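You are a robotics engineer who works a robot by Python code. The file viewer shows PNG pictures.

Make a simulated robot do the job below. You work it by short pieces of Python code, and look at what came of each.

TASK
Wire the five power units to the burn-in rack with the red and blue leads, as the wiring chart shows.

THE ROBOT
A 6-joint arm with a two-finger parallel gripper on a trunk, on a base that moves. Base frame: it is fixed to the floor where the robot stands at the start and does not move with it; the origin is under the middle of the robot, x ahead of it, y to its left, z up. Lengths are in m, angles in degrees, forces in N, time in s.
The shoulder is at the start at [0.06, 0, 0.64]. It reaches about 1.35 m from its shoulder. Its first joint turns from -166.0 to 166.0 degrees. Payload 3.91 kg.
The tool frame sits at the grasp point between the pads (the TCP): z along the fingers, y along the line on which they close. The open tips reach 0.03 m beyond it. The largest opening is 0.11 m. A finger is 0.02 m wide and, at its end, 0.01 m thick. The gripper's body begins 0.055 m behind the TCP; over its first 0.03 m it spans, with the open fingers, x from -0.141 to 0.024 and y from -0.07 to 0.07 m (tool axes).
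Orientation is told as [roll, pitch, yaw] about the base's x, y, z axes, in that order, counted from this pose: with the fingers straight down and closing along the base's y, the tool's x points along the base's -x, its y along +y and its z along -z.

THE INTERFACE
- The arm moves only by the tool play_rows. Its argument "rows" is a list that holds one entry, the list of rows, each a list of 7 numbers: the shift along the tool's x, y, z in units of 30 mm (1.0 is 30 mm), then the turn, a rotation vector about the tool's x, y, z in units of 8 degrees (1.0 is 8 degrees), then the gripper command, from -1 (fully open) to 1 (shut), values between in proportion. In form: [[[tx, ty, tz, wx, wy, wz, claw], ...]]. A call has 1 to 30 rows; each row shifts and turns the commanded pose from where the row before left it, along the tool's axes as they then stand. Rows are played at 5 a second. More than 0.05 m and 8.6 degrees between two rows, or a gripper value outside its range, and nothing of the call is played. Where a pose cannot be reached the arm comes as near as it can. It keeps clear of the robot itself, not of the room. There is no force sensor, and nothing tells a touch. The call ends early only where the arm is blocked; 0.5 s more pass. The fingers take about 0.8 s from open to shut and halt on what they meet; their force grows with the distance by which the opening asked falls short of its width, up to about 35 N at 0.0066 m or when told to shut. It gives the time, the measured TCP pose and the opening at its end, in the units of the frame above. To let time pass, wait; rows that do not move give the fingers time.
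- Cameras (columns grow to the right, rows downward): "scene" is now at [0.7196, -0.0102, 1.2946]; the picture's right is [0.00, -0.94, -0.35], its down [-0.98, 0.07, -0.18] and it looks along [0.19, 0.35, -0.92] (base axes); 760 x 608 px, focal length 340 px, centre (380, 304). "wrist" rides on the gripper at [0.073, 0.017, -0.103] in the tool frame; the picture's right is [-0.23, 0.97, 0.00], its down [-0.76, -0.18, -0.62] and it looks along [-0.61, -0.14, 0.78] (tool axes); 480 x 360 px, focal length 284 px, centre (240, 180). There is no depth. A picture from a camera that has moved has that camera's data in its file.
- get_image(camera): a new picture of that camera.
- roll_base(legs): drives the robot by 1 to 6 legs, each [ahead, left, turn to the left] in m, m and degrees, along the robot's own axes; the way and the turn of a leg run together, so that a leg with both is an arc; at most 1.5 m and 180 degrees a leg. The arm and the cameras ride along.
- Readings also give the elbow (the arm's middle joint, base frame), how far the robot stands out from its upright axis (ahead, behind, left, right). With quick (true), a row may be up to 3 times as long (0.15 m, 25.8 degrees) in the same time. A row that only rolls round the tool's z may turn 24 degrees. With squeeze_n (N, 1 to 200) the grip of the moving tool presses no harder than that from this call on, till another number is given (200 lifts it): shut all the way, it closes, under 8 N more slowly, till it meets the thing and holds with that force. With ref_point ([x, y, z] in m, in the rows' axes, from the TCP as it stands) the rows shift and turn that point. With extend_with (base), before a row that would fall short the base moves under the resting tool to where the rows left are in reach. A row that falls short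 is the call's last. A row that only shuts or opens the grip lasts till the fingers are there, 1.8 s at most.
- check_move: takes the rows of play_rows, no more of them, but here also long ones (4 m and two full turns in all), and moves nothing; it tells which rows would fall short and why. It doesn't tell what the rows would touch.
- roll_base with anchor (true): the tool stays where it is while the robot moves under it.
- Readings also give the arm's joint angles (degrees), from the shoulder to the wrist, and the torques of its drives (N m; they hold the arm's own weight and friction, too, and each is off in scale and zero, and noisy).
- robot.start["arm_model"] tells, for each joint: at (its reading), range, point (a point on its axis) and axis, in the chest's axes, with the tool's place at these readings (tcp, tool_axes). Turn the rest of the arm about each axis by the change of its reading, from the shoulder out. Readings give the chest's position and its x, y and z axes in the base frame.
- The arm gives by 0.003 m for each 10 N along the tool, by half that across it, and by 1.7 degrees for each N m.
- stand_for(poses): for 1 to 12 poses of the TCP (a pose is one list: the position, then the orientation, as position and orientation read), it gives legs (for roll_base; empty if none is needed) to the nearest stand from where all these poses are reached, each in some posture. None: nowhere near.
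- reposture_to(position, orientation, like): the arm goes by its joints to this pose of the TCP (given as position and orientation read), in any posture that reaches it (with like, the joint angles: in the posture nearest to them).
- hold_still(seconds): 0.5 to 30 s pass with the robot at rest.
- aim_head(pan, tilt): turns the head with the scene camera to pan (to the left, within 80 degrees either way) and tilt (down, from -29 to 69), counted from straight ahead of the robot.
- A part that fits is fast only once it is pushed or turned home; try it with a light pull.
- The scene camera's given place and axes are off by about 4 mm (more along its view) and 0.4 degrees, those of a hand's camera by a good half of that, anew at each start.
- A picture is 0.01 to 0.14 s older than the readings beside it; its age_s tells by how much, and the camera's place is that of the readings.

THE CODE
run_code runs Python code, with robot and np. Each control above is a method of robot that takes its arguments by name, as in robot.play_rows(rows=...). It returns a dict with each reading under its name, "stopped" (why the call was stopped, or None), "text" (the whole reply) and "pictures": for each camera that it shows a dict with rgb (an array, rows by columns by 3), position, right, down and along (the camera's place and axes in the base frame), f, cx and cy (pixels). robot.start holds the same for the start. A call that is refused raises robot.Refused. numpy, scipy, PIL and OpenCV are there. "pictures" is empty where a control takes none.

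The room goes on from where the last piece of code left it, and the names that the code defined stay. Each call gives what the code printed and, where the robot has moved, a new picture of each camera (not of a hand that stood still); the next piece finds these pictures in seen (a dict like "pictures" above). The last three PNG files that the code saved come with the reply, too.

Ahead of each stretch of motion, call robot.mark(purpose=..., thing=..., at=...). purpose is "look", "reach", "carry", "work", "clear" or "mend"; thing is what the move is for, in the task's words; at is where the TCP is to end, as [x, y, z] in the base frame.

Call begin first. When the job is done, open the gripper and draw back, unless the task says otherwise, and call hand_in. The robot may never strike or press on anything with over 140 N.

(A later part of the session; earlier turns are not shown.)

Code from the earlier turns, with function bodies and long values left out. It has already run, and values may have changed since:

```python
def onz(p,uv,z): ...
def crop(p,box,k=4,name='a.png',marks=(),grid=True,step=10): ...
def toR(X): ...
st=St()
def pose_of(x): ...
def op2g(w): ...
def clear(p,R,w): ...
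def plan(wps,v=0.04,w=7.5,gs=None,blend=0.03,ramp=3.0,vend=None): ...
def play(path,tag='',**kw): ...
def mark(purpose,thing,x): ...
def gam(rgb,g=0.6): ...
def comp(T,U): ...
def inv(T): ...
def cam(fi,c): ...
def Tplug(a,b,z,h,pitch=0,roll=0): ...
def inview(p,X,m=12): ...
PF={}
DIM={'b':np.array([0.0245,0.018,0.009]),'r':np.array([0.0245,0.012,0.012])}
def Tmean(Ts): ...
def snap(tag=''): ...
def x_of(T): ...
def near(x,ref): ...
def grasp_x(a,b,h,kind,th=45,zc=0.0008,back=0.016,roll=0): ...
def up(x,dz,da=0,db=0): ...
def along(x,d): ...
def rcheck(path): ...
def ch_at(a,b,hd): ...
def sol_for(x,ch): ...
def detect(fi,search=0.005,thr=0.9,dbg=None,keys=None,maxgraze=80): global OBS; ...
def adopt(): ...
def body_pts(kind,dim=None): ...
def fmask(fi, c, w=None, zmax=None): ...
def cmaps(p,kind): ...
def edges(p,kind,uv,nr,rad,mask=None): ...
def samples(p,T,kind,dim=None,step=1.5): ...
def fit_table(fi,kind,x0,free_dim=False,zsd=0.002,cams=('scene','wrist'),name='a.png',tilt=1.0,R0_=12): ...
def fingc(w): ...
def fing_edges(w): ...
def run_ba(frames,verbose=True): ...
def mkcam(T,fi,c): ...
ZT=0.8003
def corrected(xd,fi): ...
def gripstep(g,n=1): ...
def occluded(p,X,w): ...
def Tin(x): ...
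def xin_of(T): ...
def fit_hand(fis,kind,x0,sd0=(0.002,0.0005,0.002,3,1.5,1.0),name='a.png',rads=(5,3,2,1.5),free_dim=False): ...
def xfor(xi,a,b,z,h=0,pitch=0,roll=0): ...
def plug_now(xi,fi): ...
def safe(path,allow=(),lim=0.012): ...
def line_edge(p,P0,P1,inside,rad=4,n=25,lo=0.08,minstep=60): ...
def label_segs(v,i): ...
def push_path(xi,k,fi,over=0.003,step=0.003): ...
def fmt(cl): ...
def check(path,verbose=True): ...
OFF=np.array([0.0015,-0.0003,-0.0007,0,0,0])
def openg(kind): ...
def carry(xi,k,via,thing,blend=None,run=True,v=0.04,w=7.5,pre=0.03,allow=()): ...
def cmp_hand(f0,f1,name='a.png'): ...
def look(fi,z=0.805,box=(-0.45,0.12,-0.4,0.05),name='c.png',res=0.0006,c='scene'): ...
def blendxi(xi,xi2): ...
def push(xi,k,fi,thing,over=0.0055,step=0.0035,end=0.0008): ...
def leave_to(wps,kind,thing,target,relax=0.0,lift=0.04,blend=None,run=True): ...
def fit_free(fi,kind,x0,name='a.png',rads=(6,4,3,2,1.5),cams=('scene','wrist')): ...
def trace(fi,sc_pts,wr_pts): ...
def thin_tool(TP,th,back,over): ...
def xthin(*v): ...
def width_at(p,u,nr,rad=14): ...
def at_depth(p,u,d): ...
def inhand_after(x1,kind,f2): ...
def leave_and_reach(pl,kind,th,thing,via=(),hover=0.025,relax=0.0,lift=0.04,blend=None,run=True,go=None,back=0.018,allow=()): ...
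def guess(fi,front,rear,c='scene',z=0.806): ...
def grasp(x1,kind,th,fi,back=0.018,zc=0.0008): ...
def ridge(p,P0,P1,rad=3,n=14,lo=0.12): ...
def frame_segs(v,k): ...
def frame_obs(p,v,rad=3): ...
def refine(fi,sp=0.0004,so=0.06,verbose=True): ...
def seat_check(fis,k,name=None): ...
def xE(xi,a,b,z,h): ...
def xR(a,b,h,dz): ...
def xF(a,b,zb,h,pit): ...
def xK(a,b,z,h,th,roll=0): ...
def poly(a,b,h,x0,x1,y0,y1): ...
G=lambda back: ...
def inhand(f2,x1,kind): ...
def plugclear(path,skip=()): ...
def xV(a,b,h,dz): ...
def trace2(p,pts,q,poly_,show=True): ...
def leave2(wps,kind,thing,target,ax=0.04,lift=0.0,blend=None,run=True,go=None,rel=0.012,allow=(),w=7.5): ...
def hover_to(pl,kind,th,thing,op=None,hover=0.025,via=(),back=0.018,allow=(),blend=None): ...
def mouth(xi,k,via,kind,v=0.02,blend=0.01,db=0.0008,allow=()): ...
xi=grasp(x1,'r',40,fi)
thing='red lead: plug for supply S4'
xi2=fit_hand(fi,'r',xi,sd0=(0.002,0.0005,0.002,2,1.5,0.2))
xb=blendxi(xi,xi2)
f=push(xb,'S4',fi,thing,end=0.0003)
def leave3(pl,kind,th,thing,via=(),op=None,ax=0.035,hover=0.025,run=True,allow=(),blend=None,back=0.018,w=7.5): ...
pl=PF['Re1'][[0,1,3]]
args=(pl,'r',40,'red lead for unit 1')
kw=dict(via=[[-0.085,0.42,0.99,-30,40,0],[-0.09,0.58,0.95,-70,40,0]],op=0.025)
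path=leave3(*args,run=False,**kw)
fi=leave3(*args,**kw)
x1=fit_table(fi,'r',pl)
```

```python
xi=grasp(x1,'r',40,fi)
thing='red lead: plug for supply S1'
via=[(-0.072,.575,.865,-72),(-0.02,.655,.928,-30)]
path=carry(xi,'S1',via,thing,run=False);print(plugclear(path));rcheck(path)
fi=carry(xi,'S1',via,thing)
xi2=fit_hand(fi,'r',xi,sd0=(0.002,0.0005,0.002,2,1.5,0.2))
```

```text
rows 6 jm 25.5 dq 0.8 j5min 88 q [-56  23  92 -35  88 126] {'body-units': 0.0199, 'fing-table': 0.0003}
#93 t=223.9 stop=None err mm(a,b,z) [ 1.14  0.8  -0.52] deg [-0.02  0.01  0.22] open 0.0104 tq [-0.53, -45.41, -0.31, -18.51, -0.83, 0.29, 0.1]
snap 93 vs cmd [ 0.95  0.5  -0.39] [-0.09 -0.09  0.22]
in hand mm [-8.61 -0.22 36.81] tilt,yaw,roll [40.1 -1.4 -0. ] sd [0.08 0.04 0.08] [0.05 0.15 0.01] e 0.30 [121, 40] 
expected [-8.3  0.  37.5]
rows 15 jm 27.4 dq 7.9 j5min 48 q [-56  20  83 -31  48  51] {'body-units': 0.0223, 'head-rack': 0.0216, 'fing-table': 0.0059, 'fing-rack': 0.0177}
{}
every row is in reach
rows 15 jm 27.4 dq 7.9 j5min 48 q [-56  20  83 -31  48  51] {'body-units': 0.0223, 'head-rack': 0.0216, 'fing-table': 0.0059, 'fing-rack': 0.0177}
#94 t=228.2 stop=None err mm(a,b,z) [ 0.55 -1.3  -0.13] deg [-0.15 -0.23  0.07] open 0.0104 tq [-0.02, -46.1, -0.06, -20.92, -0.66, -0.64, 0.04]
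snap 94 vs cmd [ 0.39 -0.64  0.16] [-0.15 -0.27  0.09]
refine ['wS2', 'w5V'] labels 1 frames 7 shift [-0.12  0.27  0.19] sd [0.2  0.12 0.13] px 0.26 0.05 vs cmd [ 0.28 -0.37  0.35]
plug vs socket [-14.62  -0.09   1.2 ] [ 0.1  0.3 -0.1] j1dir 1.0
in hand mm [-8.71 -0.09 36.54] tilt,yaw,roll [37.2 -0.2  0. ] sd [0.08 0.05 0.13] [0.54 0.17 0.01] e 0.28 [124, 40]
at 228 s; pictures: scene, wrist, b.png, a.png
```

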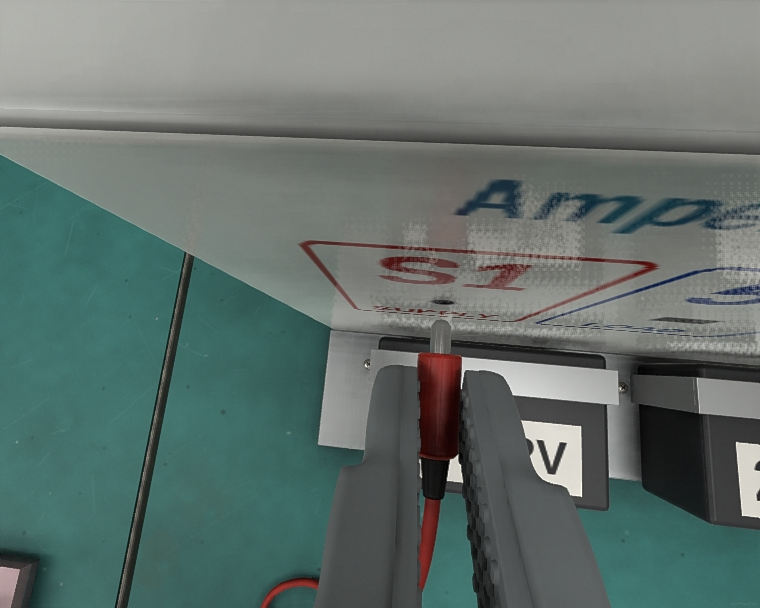

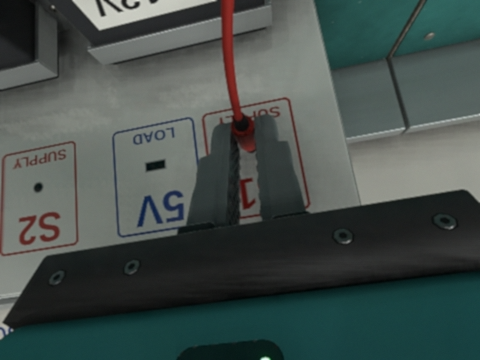

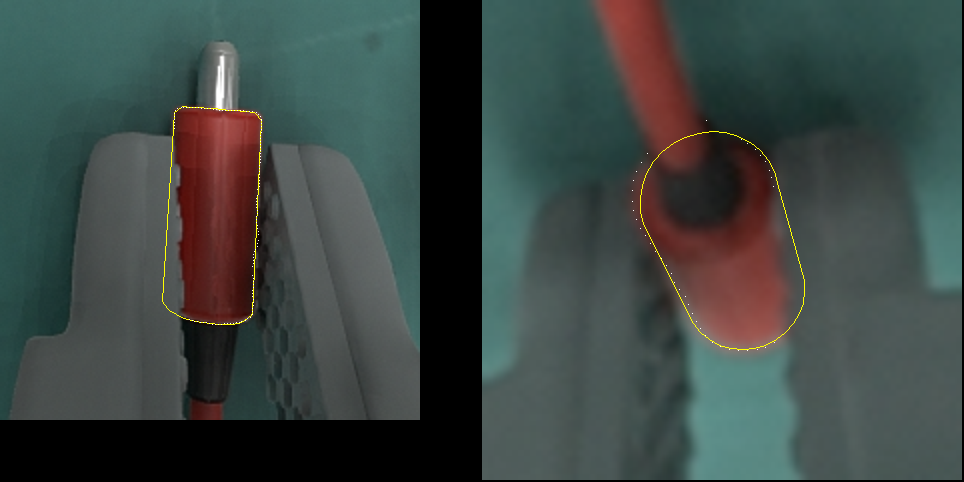

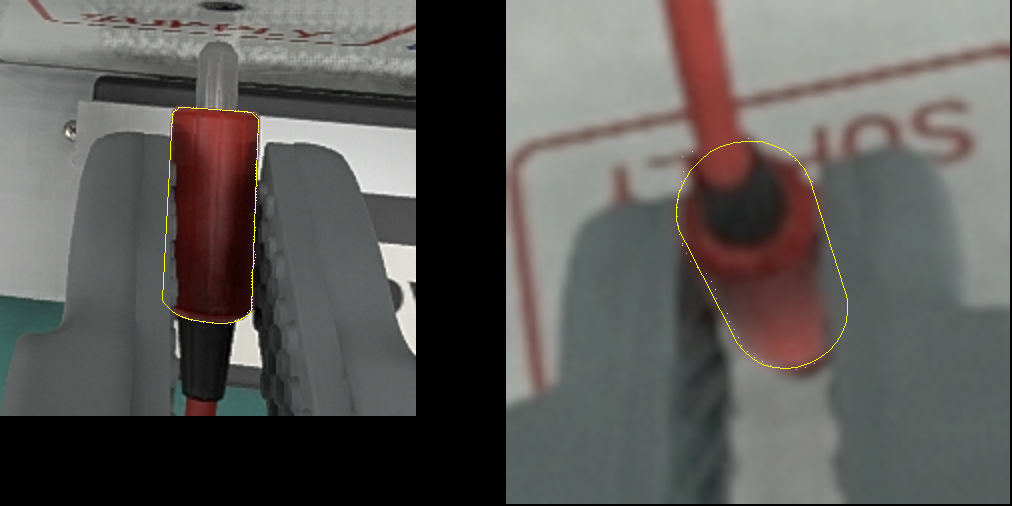

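```python
xb=blendxi(xi,xi2);xb[4]=-0.3
f=push(xb,'S1',fi,thing,end=0.0003);cmp_hand(fi,f)
```

```text
rows 10 jm 65.0 dq 2.2 j5min 50 q [-55  21  80 -29  50  50] {'head-rack': 0.0168, 'fing-rack': -0.0016}
#95 t=230.5 stop=None err mm(a,b,z) [ 0.5  -0.73  1.25] deg [ 0.25 -0.12  0.14] open 0.0104 tq [2.3, -46.74, -0.45, -19.58, -0.8, 0.15, 0.13]
snap 95 vs cmd [ 0.66 -0.83  1.12] [ 0.26 -0.19  0.19]
refine ['wS2', 'w5V'] labels 1 frames 7 shift [ 0.21  0.29 -0.17] sd [0.21 0.1  0.16] px 0.28 0.06 vs cmd [ 0.87 -0.54  0.94]
seat [0.07 0.06 0.55] [ 0.1 -0.1  0.4]
at 231 s; pictures: scene, wrist, a.png
```

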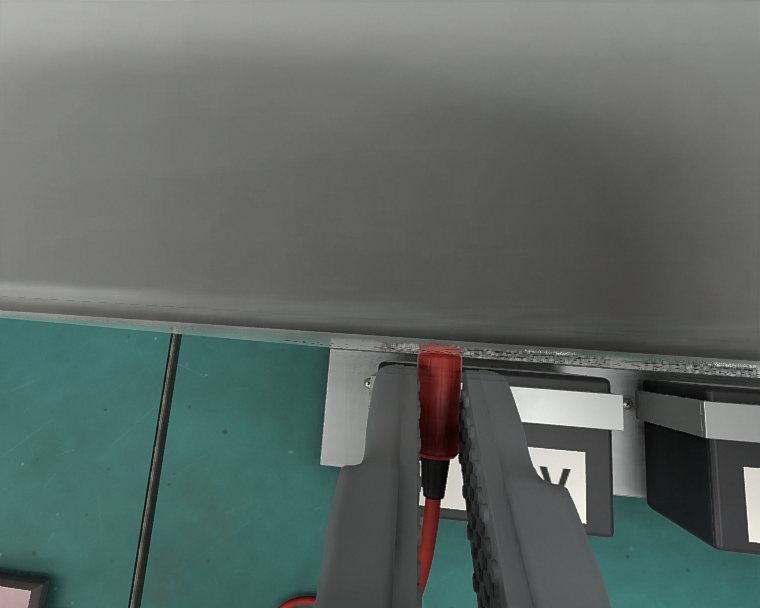

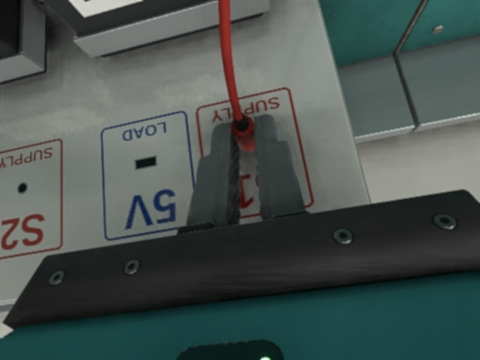

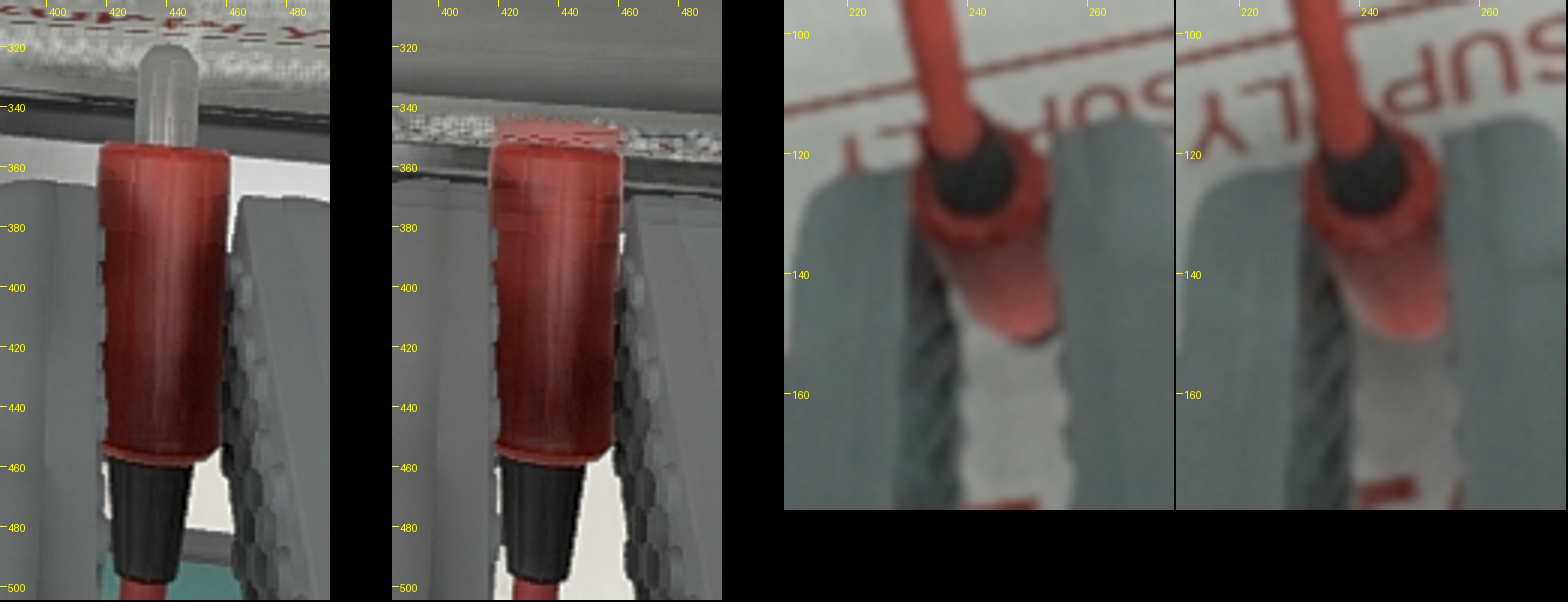

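```python
fi=leave2([np.array([-0.17,0.70,0.975,55,38,0])],'r','red lead for unit 3',[-0.245,0.795,0.83],ax=0.035,blend=[0.02])
look(fi,box=(-0.95,-0.45,-0.38,0.04),res=0.00045,name='c.png')
```

```text
rows 12 jm 43.6 dq 11.2 j5min 38 q [-55   1 103  18  40 -28] {'head-rack': 0.0222, 'fing-rack': 0.007}
{}
#96 t=231.1 stop=None err mm(a,b,z) [-0.23 -1.33  0.55] deg [-0.3  -0.02  0.21] open 0.0222 tq [-0.72, -47.65, -0.44, -21.42, -0.71, -0.58, 0.12]
#97 t=233.9 stop=None err mm(a,b,z) [-0.54 -1.31 -1.1 ] deg [-0.13 -0.01 -0.1 ] open 0.0273 tq [0.34, -26.76, -0.23, -21.64, 0.21, -0.82, 0.04]
snap 97 vs cmd [ 0.34 -1.38 -0.58] [-0.01 -0.05 -0.1 ]
at 234 s; pictures: scene, wrist, c.png
```

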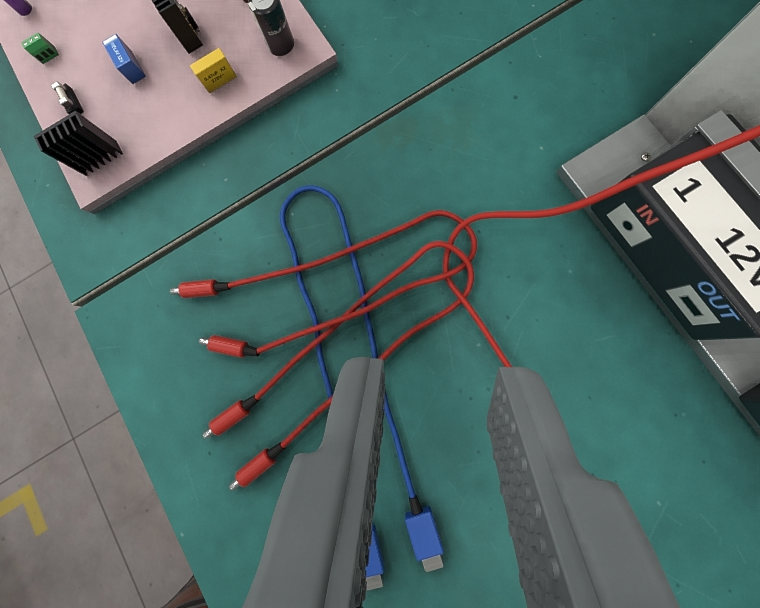

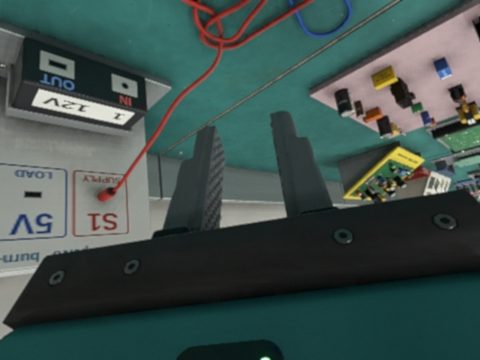

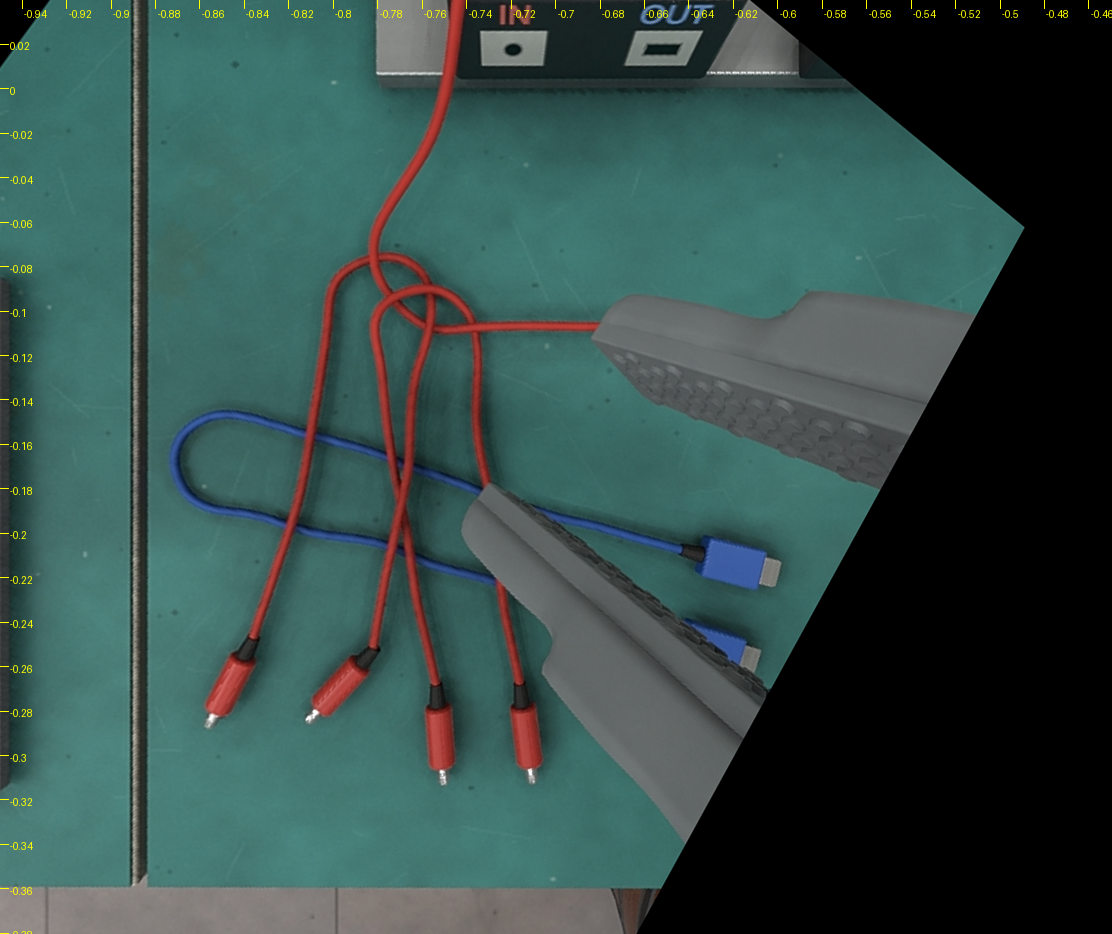

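```python
crop(gam(cam(fi,'scene')['rgb'],0.75),(400,195,510,335),8,'a.png',step=10)
crop(gam(cam(fi,'wrist')['rgb'],0.75),(175,0,285,75),9,'b.png',step=10)
```

```text
at 234 s; pictures: a.png, b.png
```

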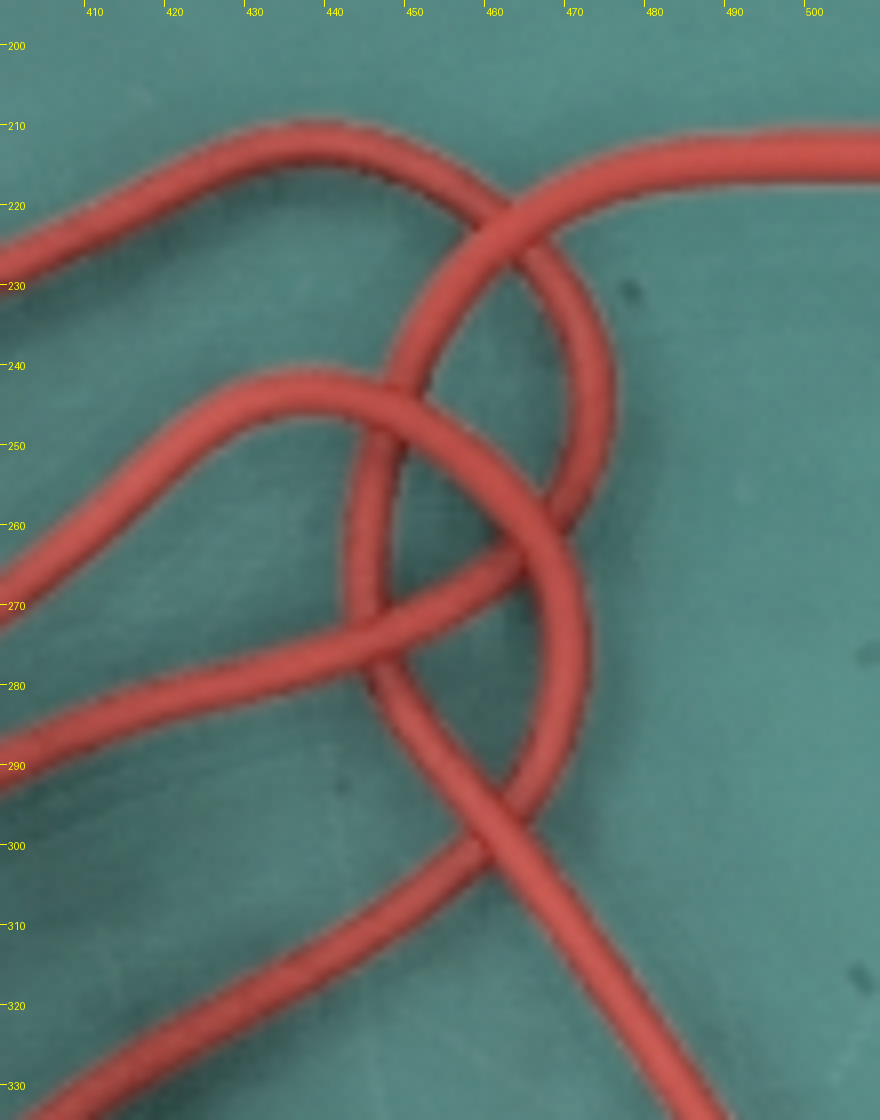

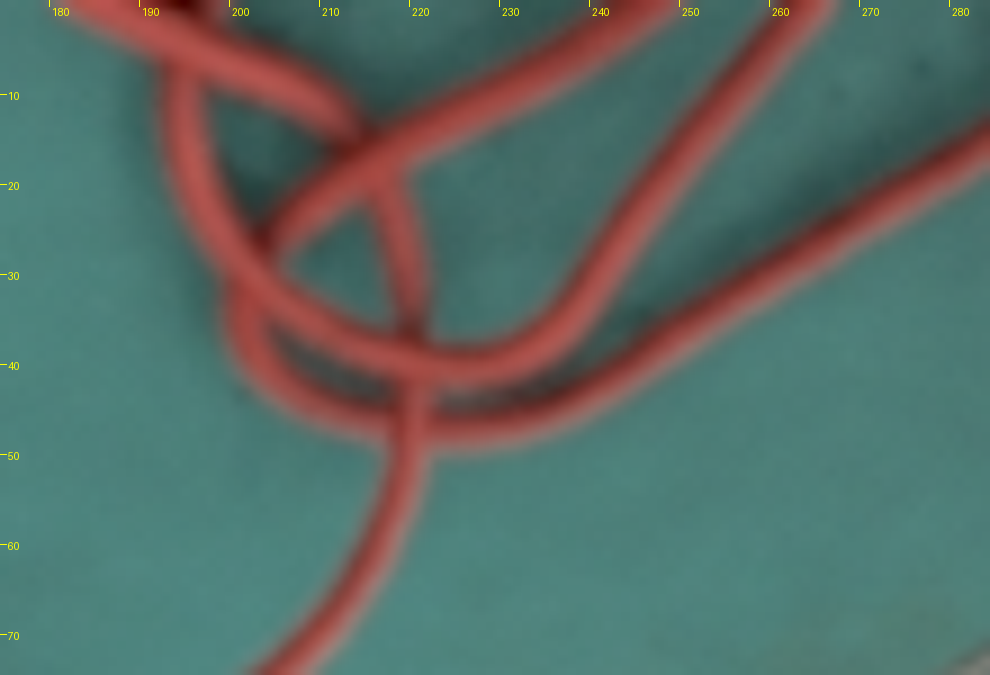

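```python
d2=fit_table(fi,'r',guess(fi,(209,343),(243,349),z=0.808),R0_=6,name=None)
for th in(40,37):
    xg=grasp_x(d2[0],d2[1],d2[3],'r',th,back=0.018)
    path=plan([up(xg,0.045),up(xg,0.025),xg]);check(path);rcheck(path)
```

```text
plug a,b,z [-0.2799  0.8072  0.8004] h,pitch,roll [137.    0.3   0. ] dim  sd [0.84 0.57 1.73] [0.38 1.07 0.01] e 0.12 [65, 0]
rows 15 jm 38.6 dq 10.0 j5min 40 q [ -58   17  100   41   74 -114] {'fing-table': 0.0003}
every row is in reach
rows 15 jm 39.6 dq 9.7 j5min 40 q [ -58   17  100   39   73 -112] {'fing-table': 0.0003}
every row is in reach
at 234 s; pictures: scene, wrist
```

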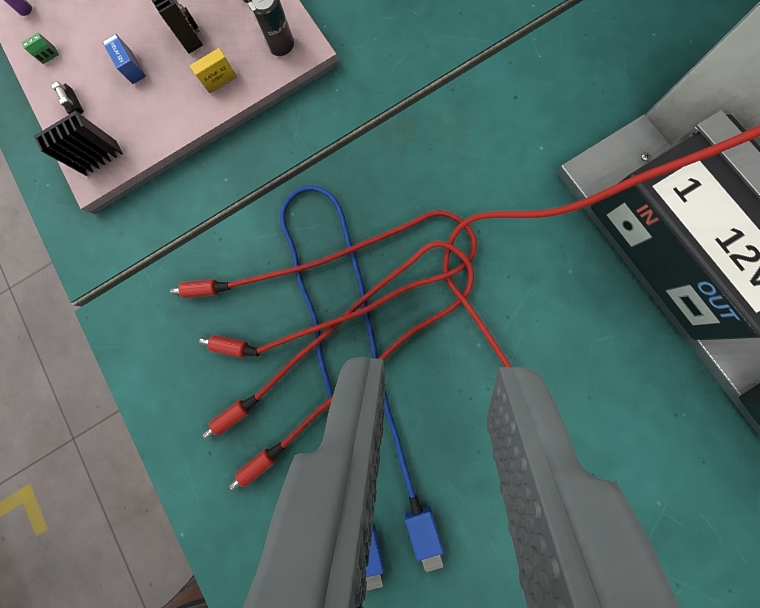

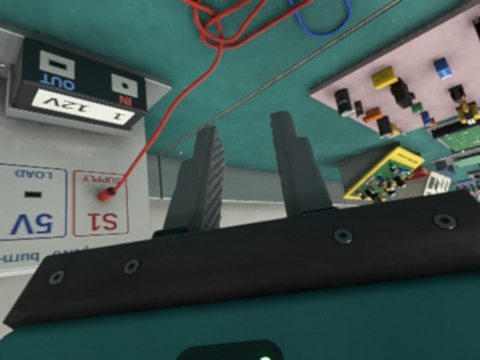

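```python
pl=(-0.2772,0.8045,137)
fi=hover_to(pl,'r',40,'red lead for unit 3',op=0.026)
x1=fit_table(fi,'r',pl)
```

```text
rows 15 jm 38.2 dq 9.7 j5min 40 q [ -57   16   98   41   76 -112] {}
{}
#98 t=237.6 stop=None err mm(a,b,z) [ 0.09 -1.18 -0.23] deg [ 0.01  0.13 -0.17] open 0.0259 tq [0.15, -40.68, -0.57, -19.18, 0.77, 0.26, 0.01]
snap 98 vs cmd [ 0.98 -1.01 -0.4 ] [ 0.01  0.18 -0.14]
plug a,b,z [-0.2767  0.8052  0.8065] h,pitch,roll [137.4   1.1  -0. ] dim  sd [0.05 0.04 0.1 ] [0.14 0.75 0.01] e 0.08 [148, 56]
at 238 s; pictures: scene, wrist, a.png
```

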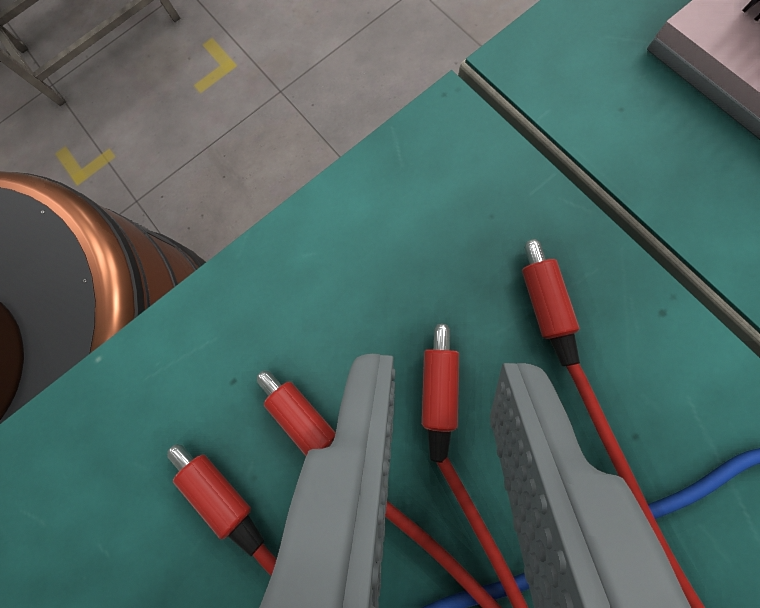

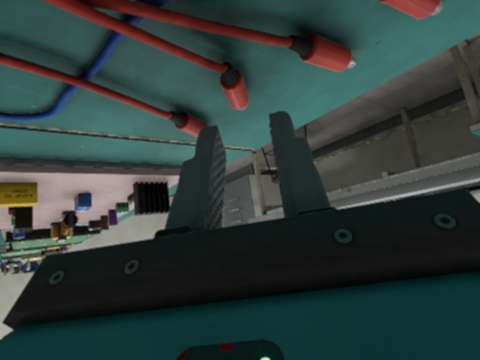

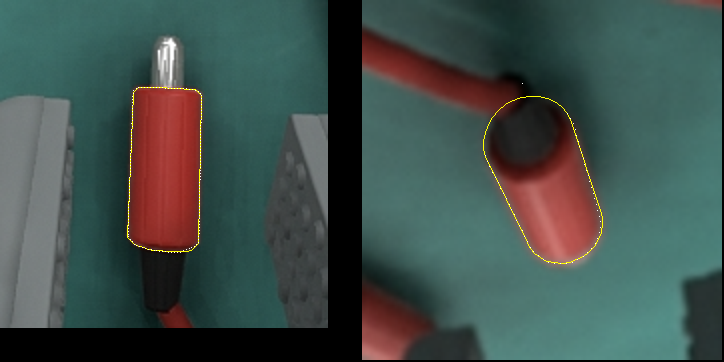

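```python
xi=grasp(x1,'r',40,fi)
W=[xE(xi,-0.232,.778,.88,127),xE(xi,-0.15,.74,.955,72),xE(xi,-0.09,.66,.935,10),xE(xi,-0.075,.605,.865,-35)]
path=plan(W,blend=[0.03,0.1,0.1],ramp=3.5);safe(path,allow=('fing-table',));print(plugclear(path));rcheck(path)
mark('work','red lead for unit 3: lift its strand out of the tangle',xE(xi,-0.07,.60,.806,-40))
play(path,'hover');fi=snap()
```

```text
rows 6 jm 38.8 dq 0.7 j5min 75 q [ -58   17  100   41   75 -114] {'fing-table': 0.0008}
#99 t=239.3 stop=None err mm(a,b,z) [ 0.22 -0.46 -0.49] deg [ 0.04 -0.25 -0.09] open 0.0104 tq [0.02, -41.29, -0.39, -19.08, 0.72, 0.23, 0.11]
snap 99 vs cmd [ 0.52 -1.28 -0.26] [ 0.03 -0.17 -0.07]
in hand mm [-7.4   0.16 37.49] tilt,yaw,roll [39.7  0.5  0. ] sd [0.07 0.04 0.08] [0.05 0.14 0.01] e 0.22 [121, 34] 
expected [-7.6  0.  37.3]
rows 27 jm 40.2 dq 13.3 j5min 35 q [-57  13  99 -43  63  93] {'fing-table': 0.0063}
{}
every row is in reach
#100 t=245.3 stop=None err mm(a,b,z) [ 0.32 -0.82 -0.09] deg [-0.03 -0.17  0.21] open 0.0104 tq [-0.07, -39.18, -0.11, -20.22, -0.97, -0.12, 0.04]
snap 100 vs cmd [ 0.24 -1.41  0.01] [-0.   -0.2   0.18]
at 245 s; pictures: scene, wrist, b.png
```

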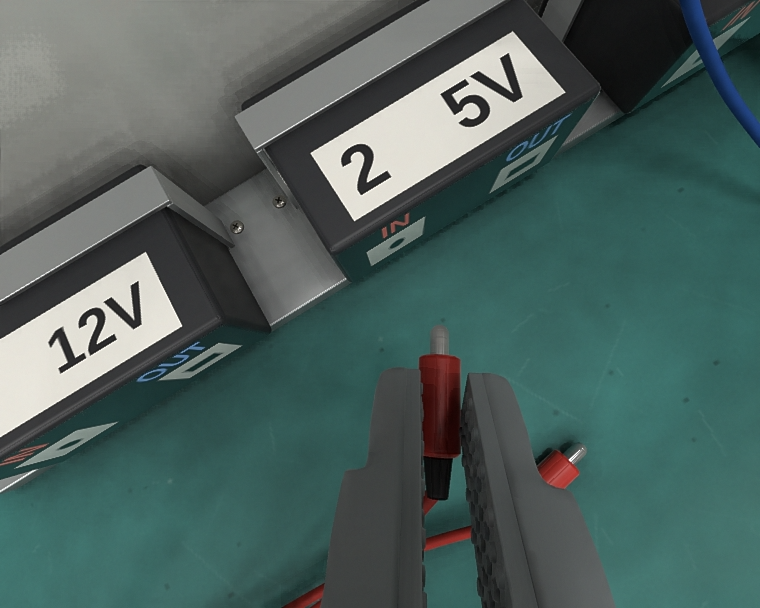

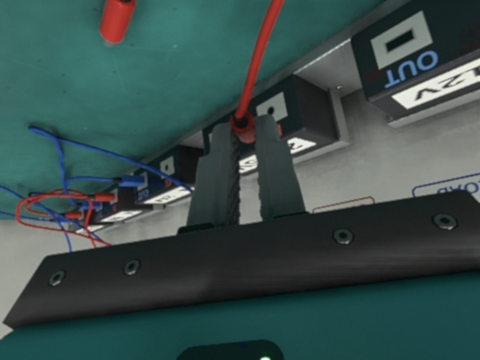

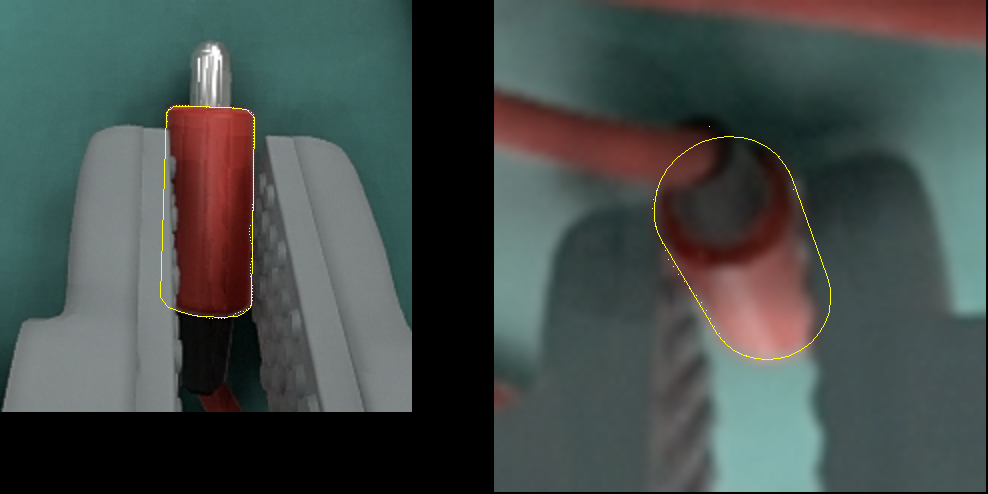

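```python
p=cam(fi,'scene')
print([np.round(toR(onz(p,u,0.806))[:2],3) for u in [(569,460),(545,478)]],[np.round(toR(onz(p,u,0.803))[:2],3) for u in [(470,533),(425,544),(325,596),(300,606)]])
for z in(0.81,0.82,0.83,0.84): print(z,np.round(toR(onz(p,(300,601),z)),3))
crop(gam(p['rgb'],0.7),(260,470,500,608),5,'a.png',step=20)
```

```text
[array([-0.111,  0.556]), array([-0.112,  0.569])] [array([-0.115,  0.607]), array([-0.109,  0.625]), array([-0.105,  0.672]), array([-0.104,  0.683])]
0.81 [-0.099  0.678  0.81 ]
0.82 [-0.095  0.672  0.82 ]
0.83 [-0.092  0.667  0.83 ]
0.84 [-0.088  0.661  0.84 ]
at 245 s; pictures: a.png
```

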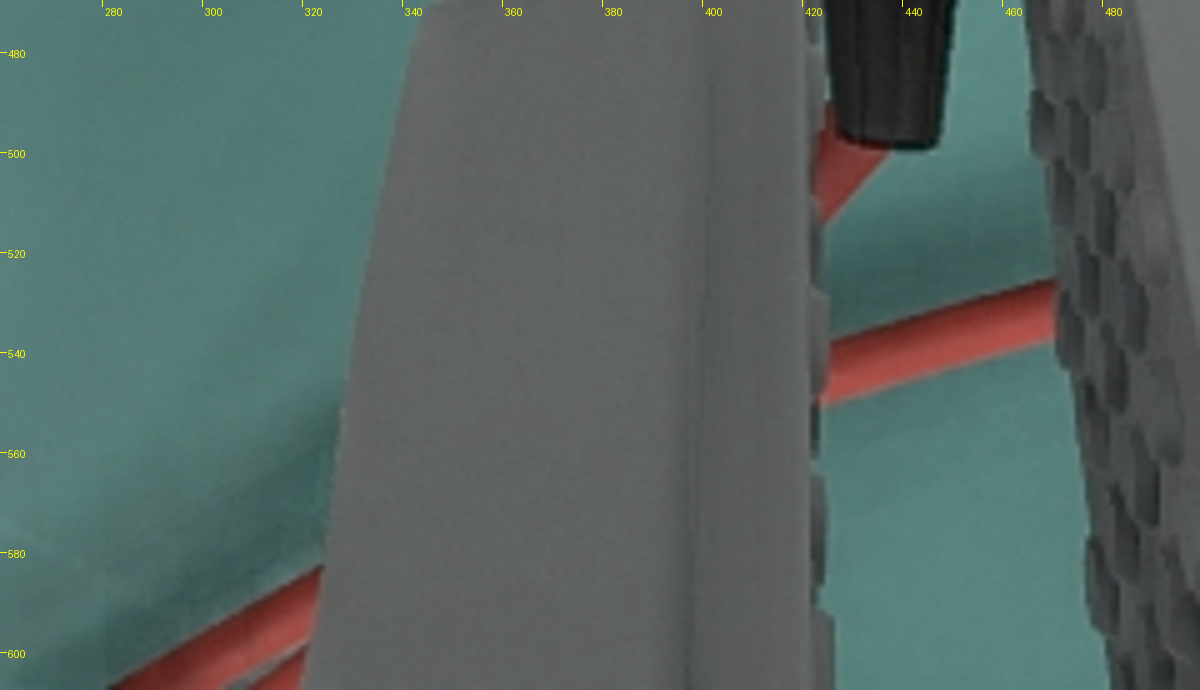

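```python
xd=corrected(xE(xi,-0.068,.595,ZT+0.0062,-50),fi)
pa=plan([up(xd,0.015),xd],v=0.022,ramp=2.5,blend=0.01);pa=np.vstack([pa,np.r_[xd,1.0]]);safe(pa,allow=('fing-table',))
mark('carry','red lead for unit 3: lay its plug down clear of the tangle',xd)
play(pa,'setdown')
fi=leave2([np.array([-0.12,0.64,0.94,-10,38,0]),np.array([-0.17,0.685,0.975,45,38,0])],'r','red lead for unit 2',[-0.265,0.752,0.83],ax=0.03,lift=0.01,blend=[0.02,0.08],allow=('fing-table',))
look(fi,box=(-0.95,-0.45,-0.38,0.04),res=0.00045,name='c.png')
```

```text
rows 7 jm 44.9 dq 4.7 j5min 64 q [-57  18  99 -43  69 107] {'fing-table': 0.0008}
#101 t=247.2 stop=None err mm(a,b,z) [-0.01 -0.14  2.62] deg [-0.52 -0.13  0.11] open 0.0104 tq [0.11, -38.0, -0.08, -16.71, -0.53, -0.16, 0.1]
rows 17 jm 41.7 dq 12.8 j5min 36 q [-56   0 105   8  38 -12] {'fing-table': 0.0062}
{}
#102 t=247.8 stop=None err mm(a,b,z) [ 2.13 -1.93  0.42] deg [-0.11  0.31  0.15] open 0.0224 tq [0.11, -42.83, -0.13, -19.5, -0.88, 0.14, 0.06]
#103 t=252.0 stop=None err mm(a,b,z) [ 0.01 -1.72  0.3 ] deg [0.06 0.06 0.33] open 0.0274 tq [0.3, -26.61, -0.34, -21.53, 0.14, -1.11, 0.06]
snap 103 vs cmd [ 0.1  -1.58  0.15] [0.01 0.03 0.15]
at 252 s; pictures: scene, wrist, c.png
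```

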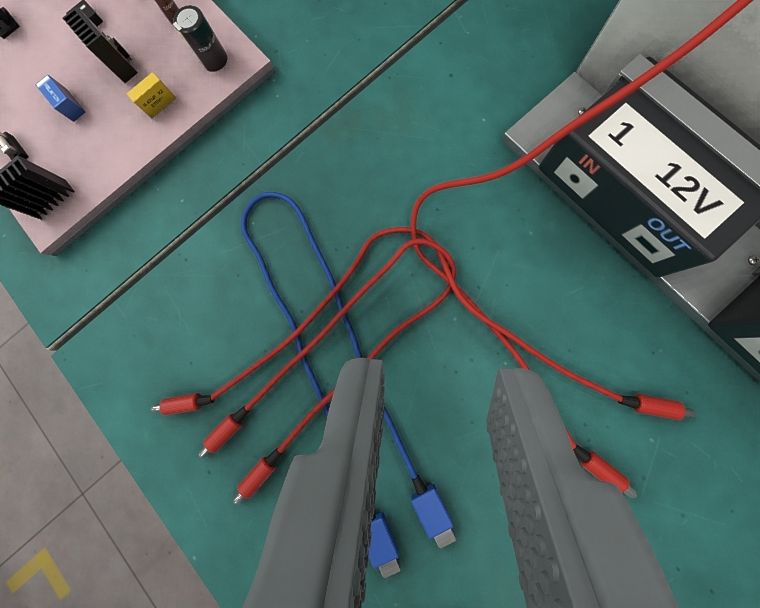

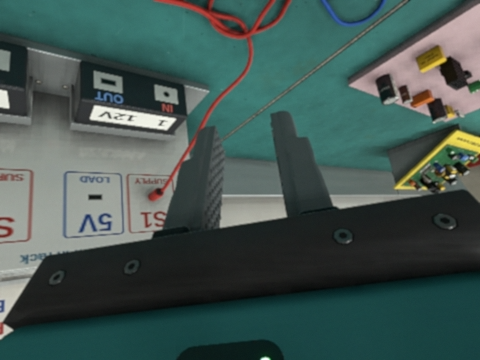

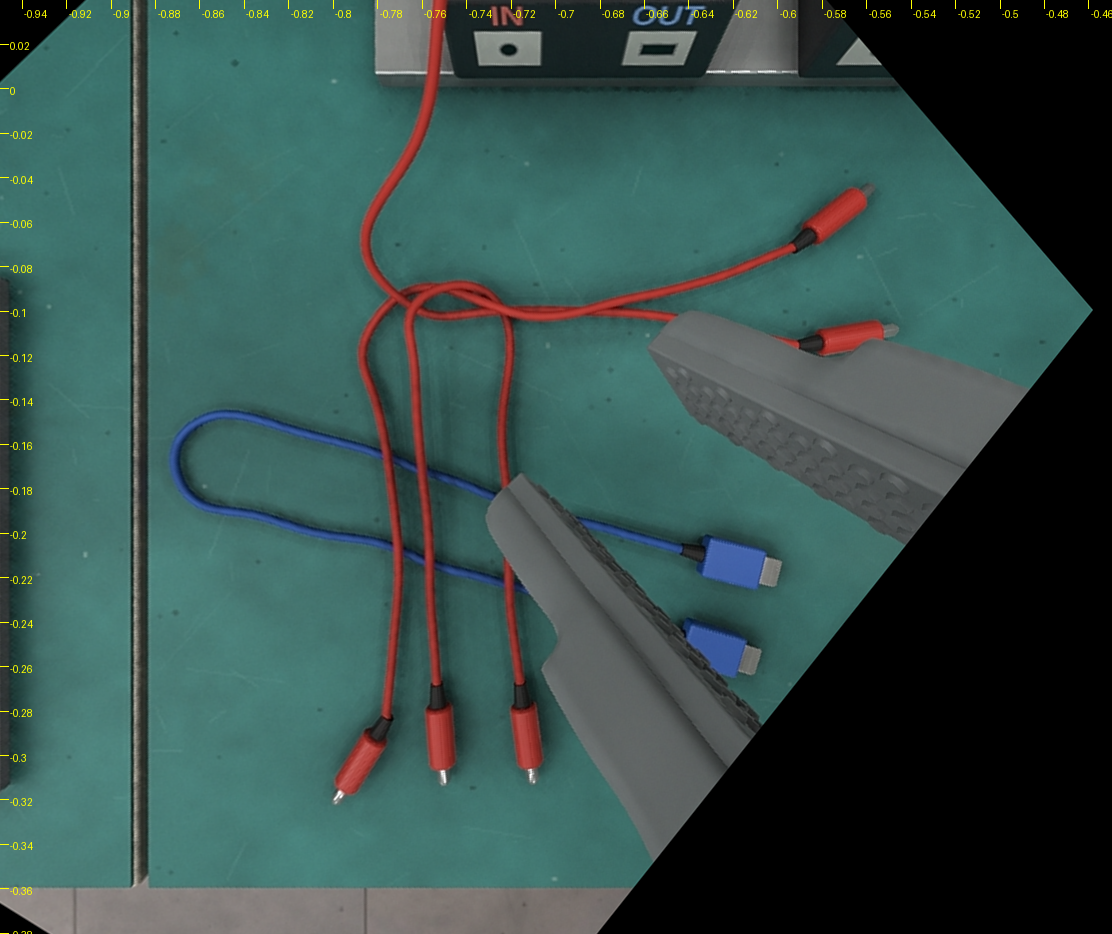

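```python
crop(gam(cam(fi,'scene')['rgb'],0.75),(385,205,525,365),7,'a.png',step=10)
crop(gam(cam(fi,'wrist')['rgb'],0.75),(165,0,295,70),8,'b.png',step=10)
```

```text
at 252 s; pictures: a.png, b.png
```

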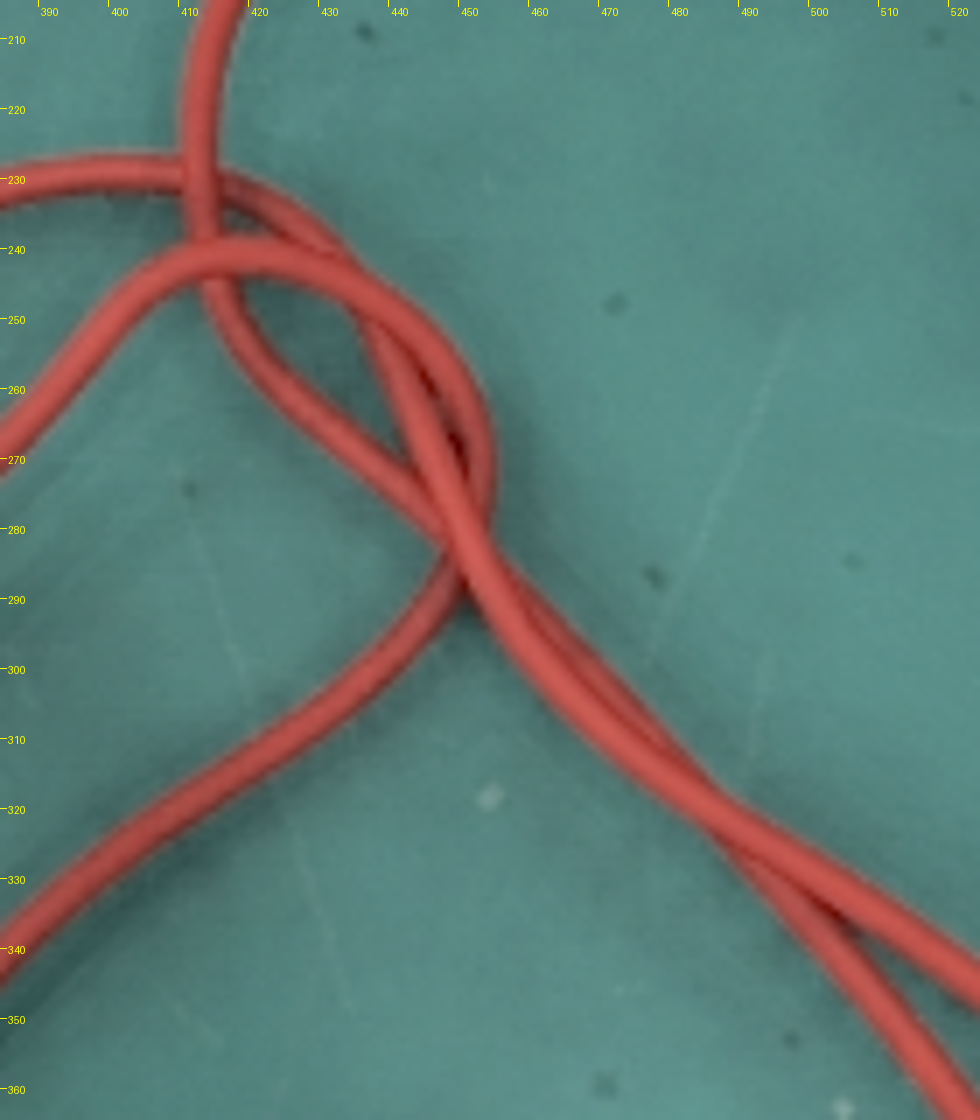

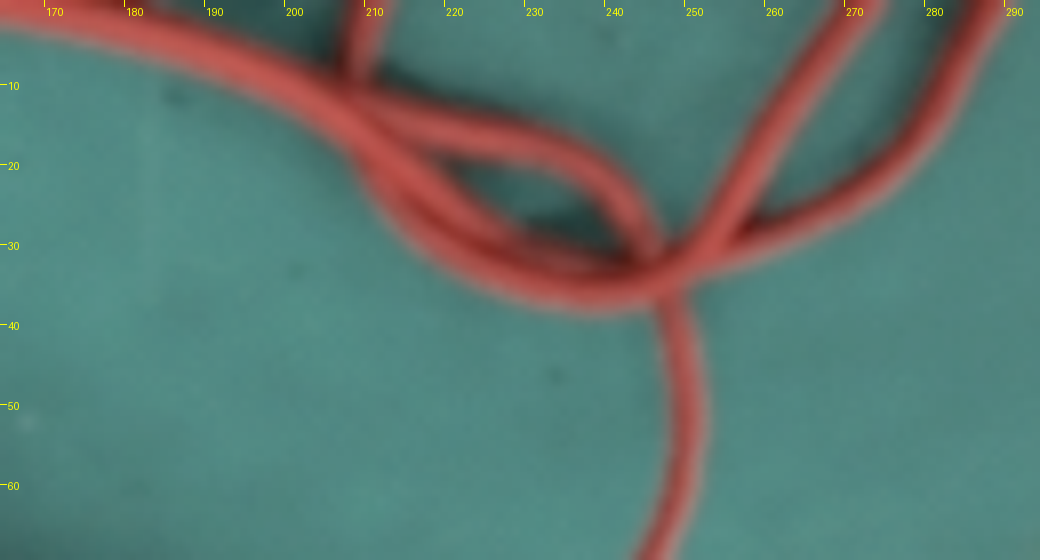

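```python
pl=(-0.3045,0.752,182.5)
for th in(40,38):
    xg=grasp_x(*pl,'r',th,back=0.018)
    path=plan([up(xg,0.045),up(xg,0.025),xg]);check(path);rcheck(path)
```

```text
rows 23 jm 14.4 dq 11.5 j5min 38 q [ -60   22   93   24   98 -145] {'fing-table': 0.0003}
every row is in reach
rows 23 jm 15.8 dq 11.4 j5min 38 q [ -61   21   93   23   96 -144] {'fing-table': 0.0003}
every row is in reach
at 252 s; pictures: scene, wrist
```

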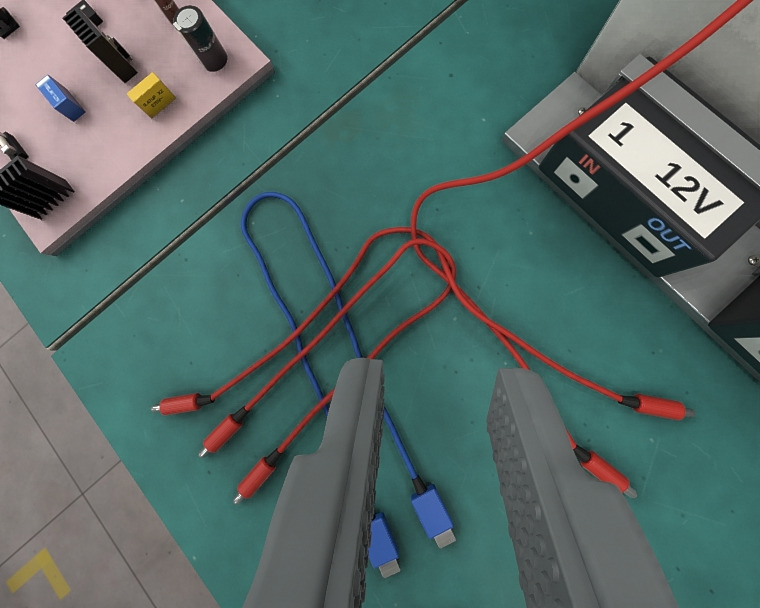

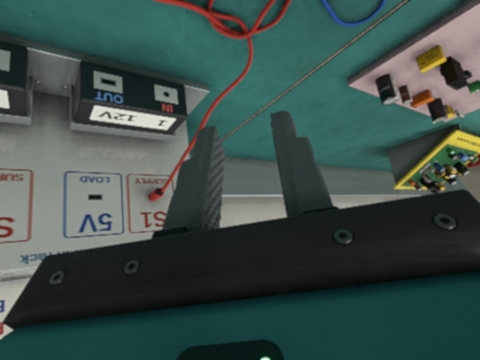

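```python
def nomxi(kind,th): return xin_of(comp(inv(pose_of(grasp_x(0,0.3,0,kind,th,back=0.018))),Tplug(0,0.3,ZT+DIM[kind][2]/2,0)))
th=37;xi_=nomxi('r',th);xg=grasp_x(*pl,'r',th,back=0.018)
viaE=[(-0.255,.752,.875,172),(-0.18,.735,.975,115),(-0.08,.67,.99,45)]
W=[up(xg,0.045),xg]+[xE(xi_,*k) for k in viaE]+[xfor(xi_,0.0315,.572,.931),xfor(xi_,0.08,.572,.93)]
path=plan(W,blend=0.02);check(path);print(np.abs(st.Q[:,4]).max());rcheck(path)
fi=hover_to(pl,'r',th,'red lead for unit 2',op=0.02,via=[np.array([-0.24,0.735,0.93,130,37,0])])
x1=fit_table(fi,'r',pl)
```

```text
rows 48 jm 16.5 dq 11.5 j5min 38 q [-46  14  89 -23  45  39] {'head-rack': 0.0172, 'head-chart': 0.0111, 'head-foot': 0.0132, 'fing-table': 0.0176, 'fing-rack': -0.003}
98.50816258995138
every row is in reach
rows 22 jm 16.4 dq 11.2 j5min 38 q [ -61   20   92   23   98 -143] {}
{}
#104 t=256.8 stop=None err mm(a,b,z) [1.29 0.06 0.88] deg [-0.    0.1   0.17] open 0.0203 tq [-0.53, -44.88, -0.05, -18.98, 0.28, 0.66, 0.11]
snap 104 vs cmd [ 1.44 -0.27  0.37] [-0.07  0.09  0.15]
plug a,b,z [-0.3019  0.7513  0.8061] h,pitch,roll [184.3  -0.4  -0. ] dim  sd [0.06 0.03 0.12] [0.14 0.76 0.01] e 0.14 [147, 60]
at 257 s; pictures: scene, wrist, a.png
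```

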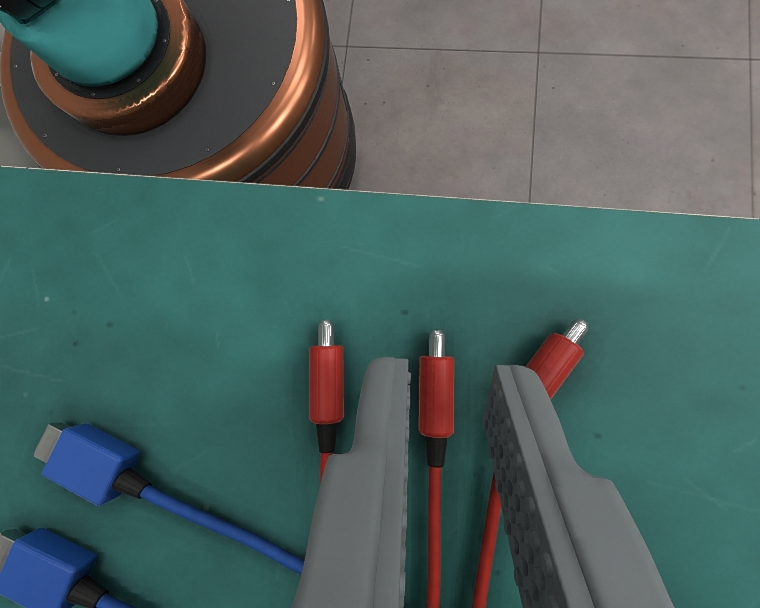

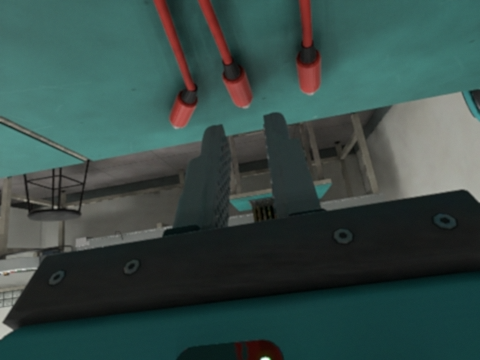

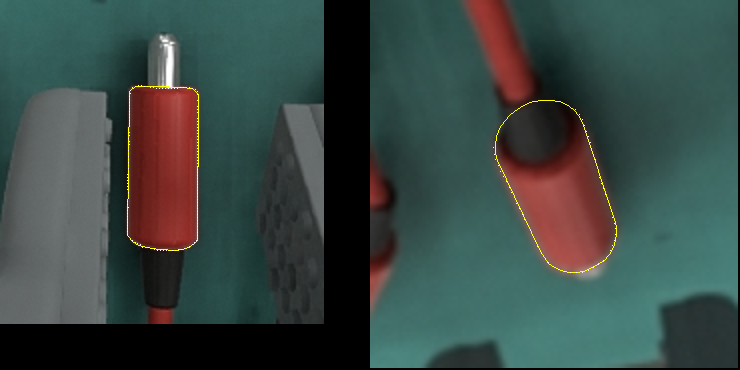

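```python
xi=grasp(x1,'r',37,fi)
thing='red lead: plug for supply S2'
def E2F(a,b,z,h): return (a+0.035*np.cos(np.radians(h)),b+0.035*np.sin(np.radians(h)),z,h)
via=[E2F(*k) for k in viaE]
path=carry(xi,'S2',via,thing,run=False,blend=[0.03,0.1,0.1,0.025]);print(plugclear(path));rcheck(path)
fi=carry(xi,'S2',via,thing,blend=[0.03,0.1,0.1,0.025])
xi2=fit_hand(fi,'r',xi,sd0=(0.002,0.0005,0.002,2,1.5,0.2))
```

```text
rows 6 jm 17.7 dq 0.9 j5min 96 q [ -61   21   93   22   96 -145] {'fing-table': -0.0001}
#105 t=258.5 stop=None err mm(a,b,z) [-0.01 -0.77 -0.41] deg [-0.15 -0.01  0.04] open 0.0105 tq [0.04, -44.61, -0.21, -18.05, 0.26, 0.47, 0.12]
snap 105 vs cmd [ 0.12 -0.88 -0.23] [-0.13 -0.07  0.03]
in hand mm [-7.32  0.29 35.5 ] tilt,yaw,roll [36.8  0.7  0. ] sd [0.07 0.06 0.08] [0.05 0.17 0.01] e 0.35 [91, 34] 
expected [-7.3  0.  35.3]
rows 29 jm 18.0 dq 10.4 j5min 41 q [-46  13  91 -24  45  41] {'head-rack': 0.0198, 'head-foot': 0.0181, 'fing-table': 0.0054, 'fing-rack': 0.0157}
{}
every row is in reach
rows 29 jm 18.0 dq 10.4 j5min 41 q [-46  13  91 -24  45  41] {'head-rack': 0.0198, 'head-foot': 0.0181, 'fing-table': 0.0054, 'fing-rack': 0.0157}
#106 t=264.7 stop=None err mm(a,b,z) [1.26 0.58 0.37] deg [ 0.    0.04 -0.17] open 0.0105 tq [-0.68, -40.48, -0.36, -21.64, -0.45, -0.57, 0.0]
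snap 106 vs cmd [ 1.61  0.33 -0.26] [ 0.06 -0.09 -0.12]
refine ['wS3', 'w5V'] labels 5 frames 11 shift [ 0.16  0.45 -0.47] sd [0.09 0.09 0.08] px 0.21 0.21 vs cmd [ 1.77  0.78 -0.73]
plug vs socket [-13.18   1.02   0.02] [-0.2  0.1  0.1] j1dir 1.0
in hand mm [-6.56  0.32 35.9 ] tilt,yaw,roll [39.5  0.6  0. ] sd [0.1  0.05 0.13] [0.55 0.17 0.01] e 0.26 [114, 36]
at 265 s; pictures: scene, wrist, b.png, a.png
```

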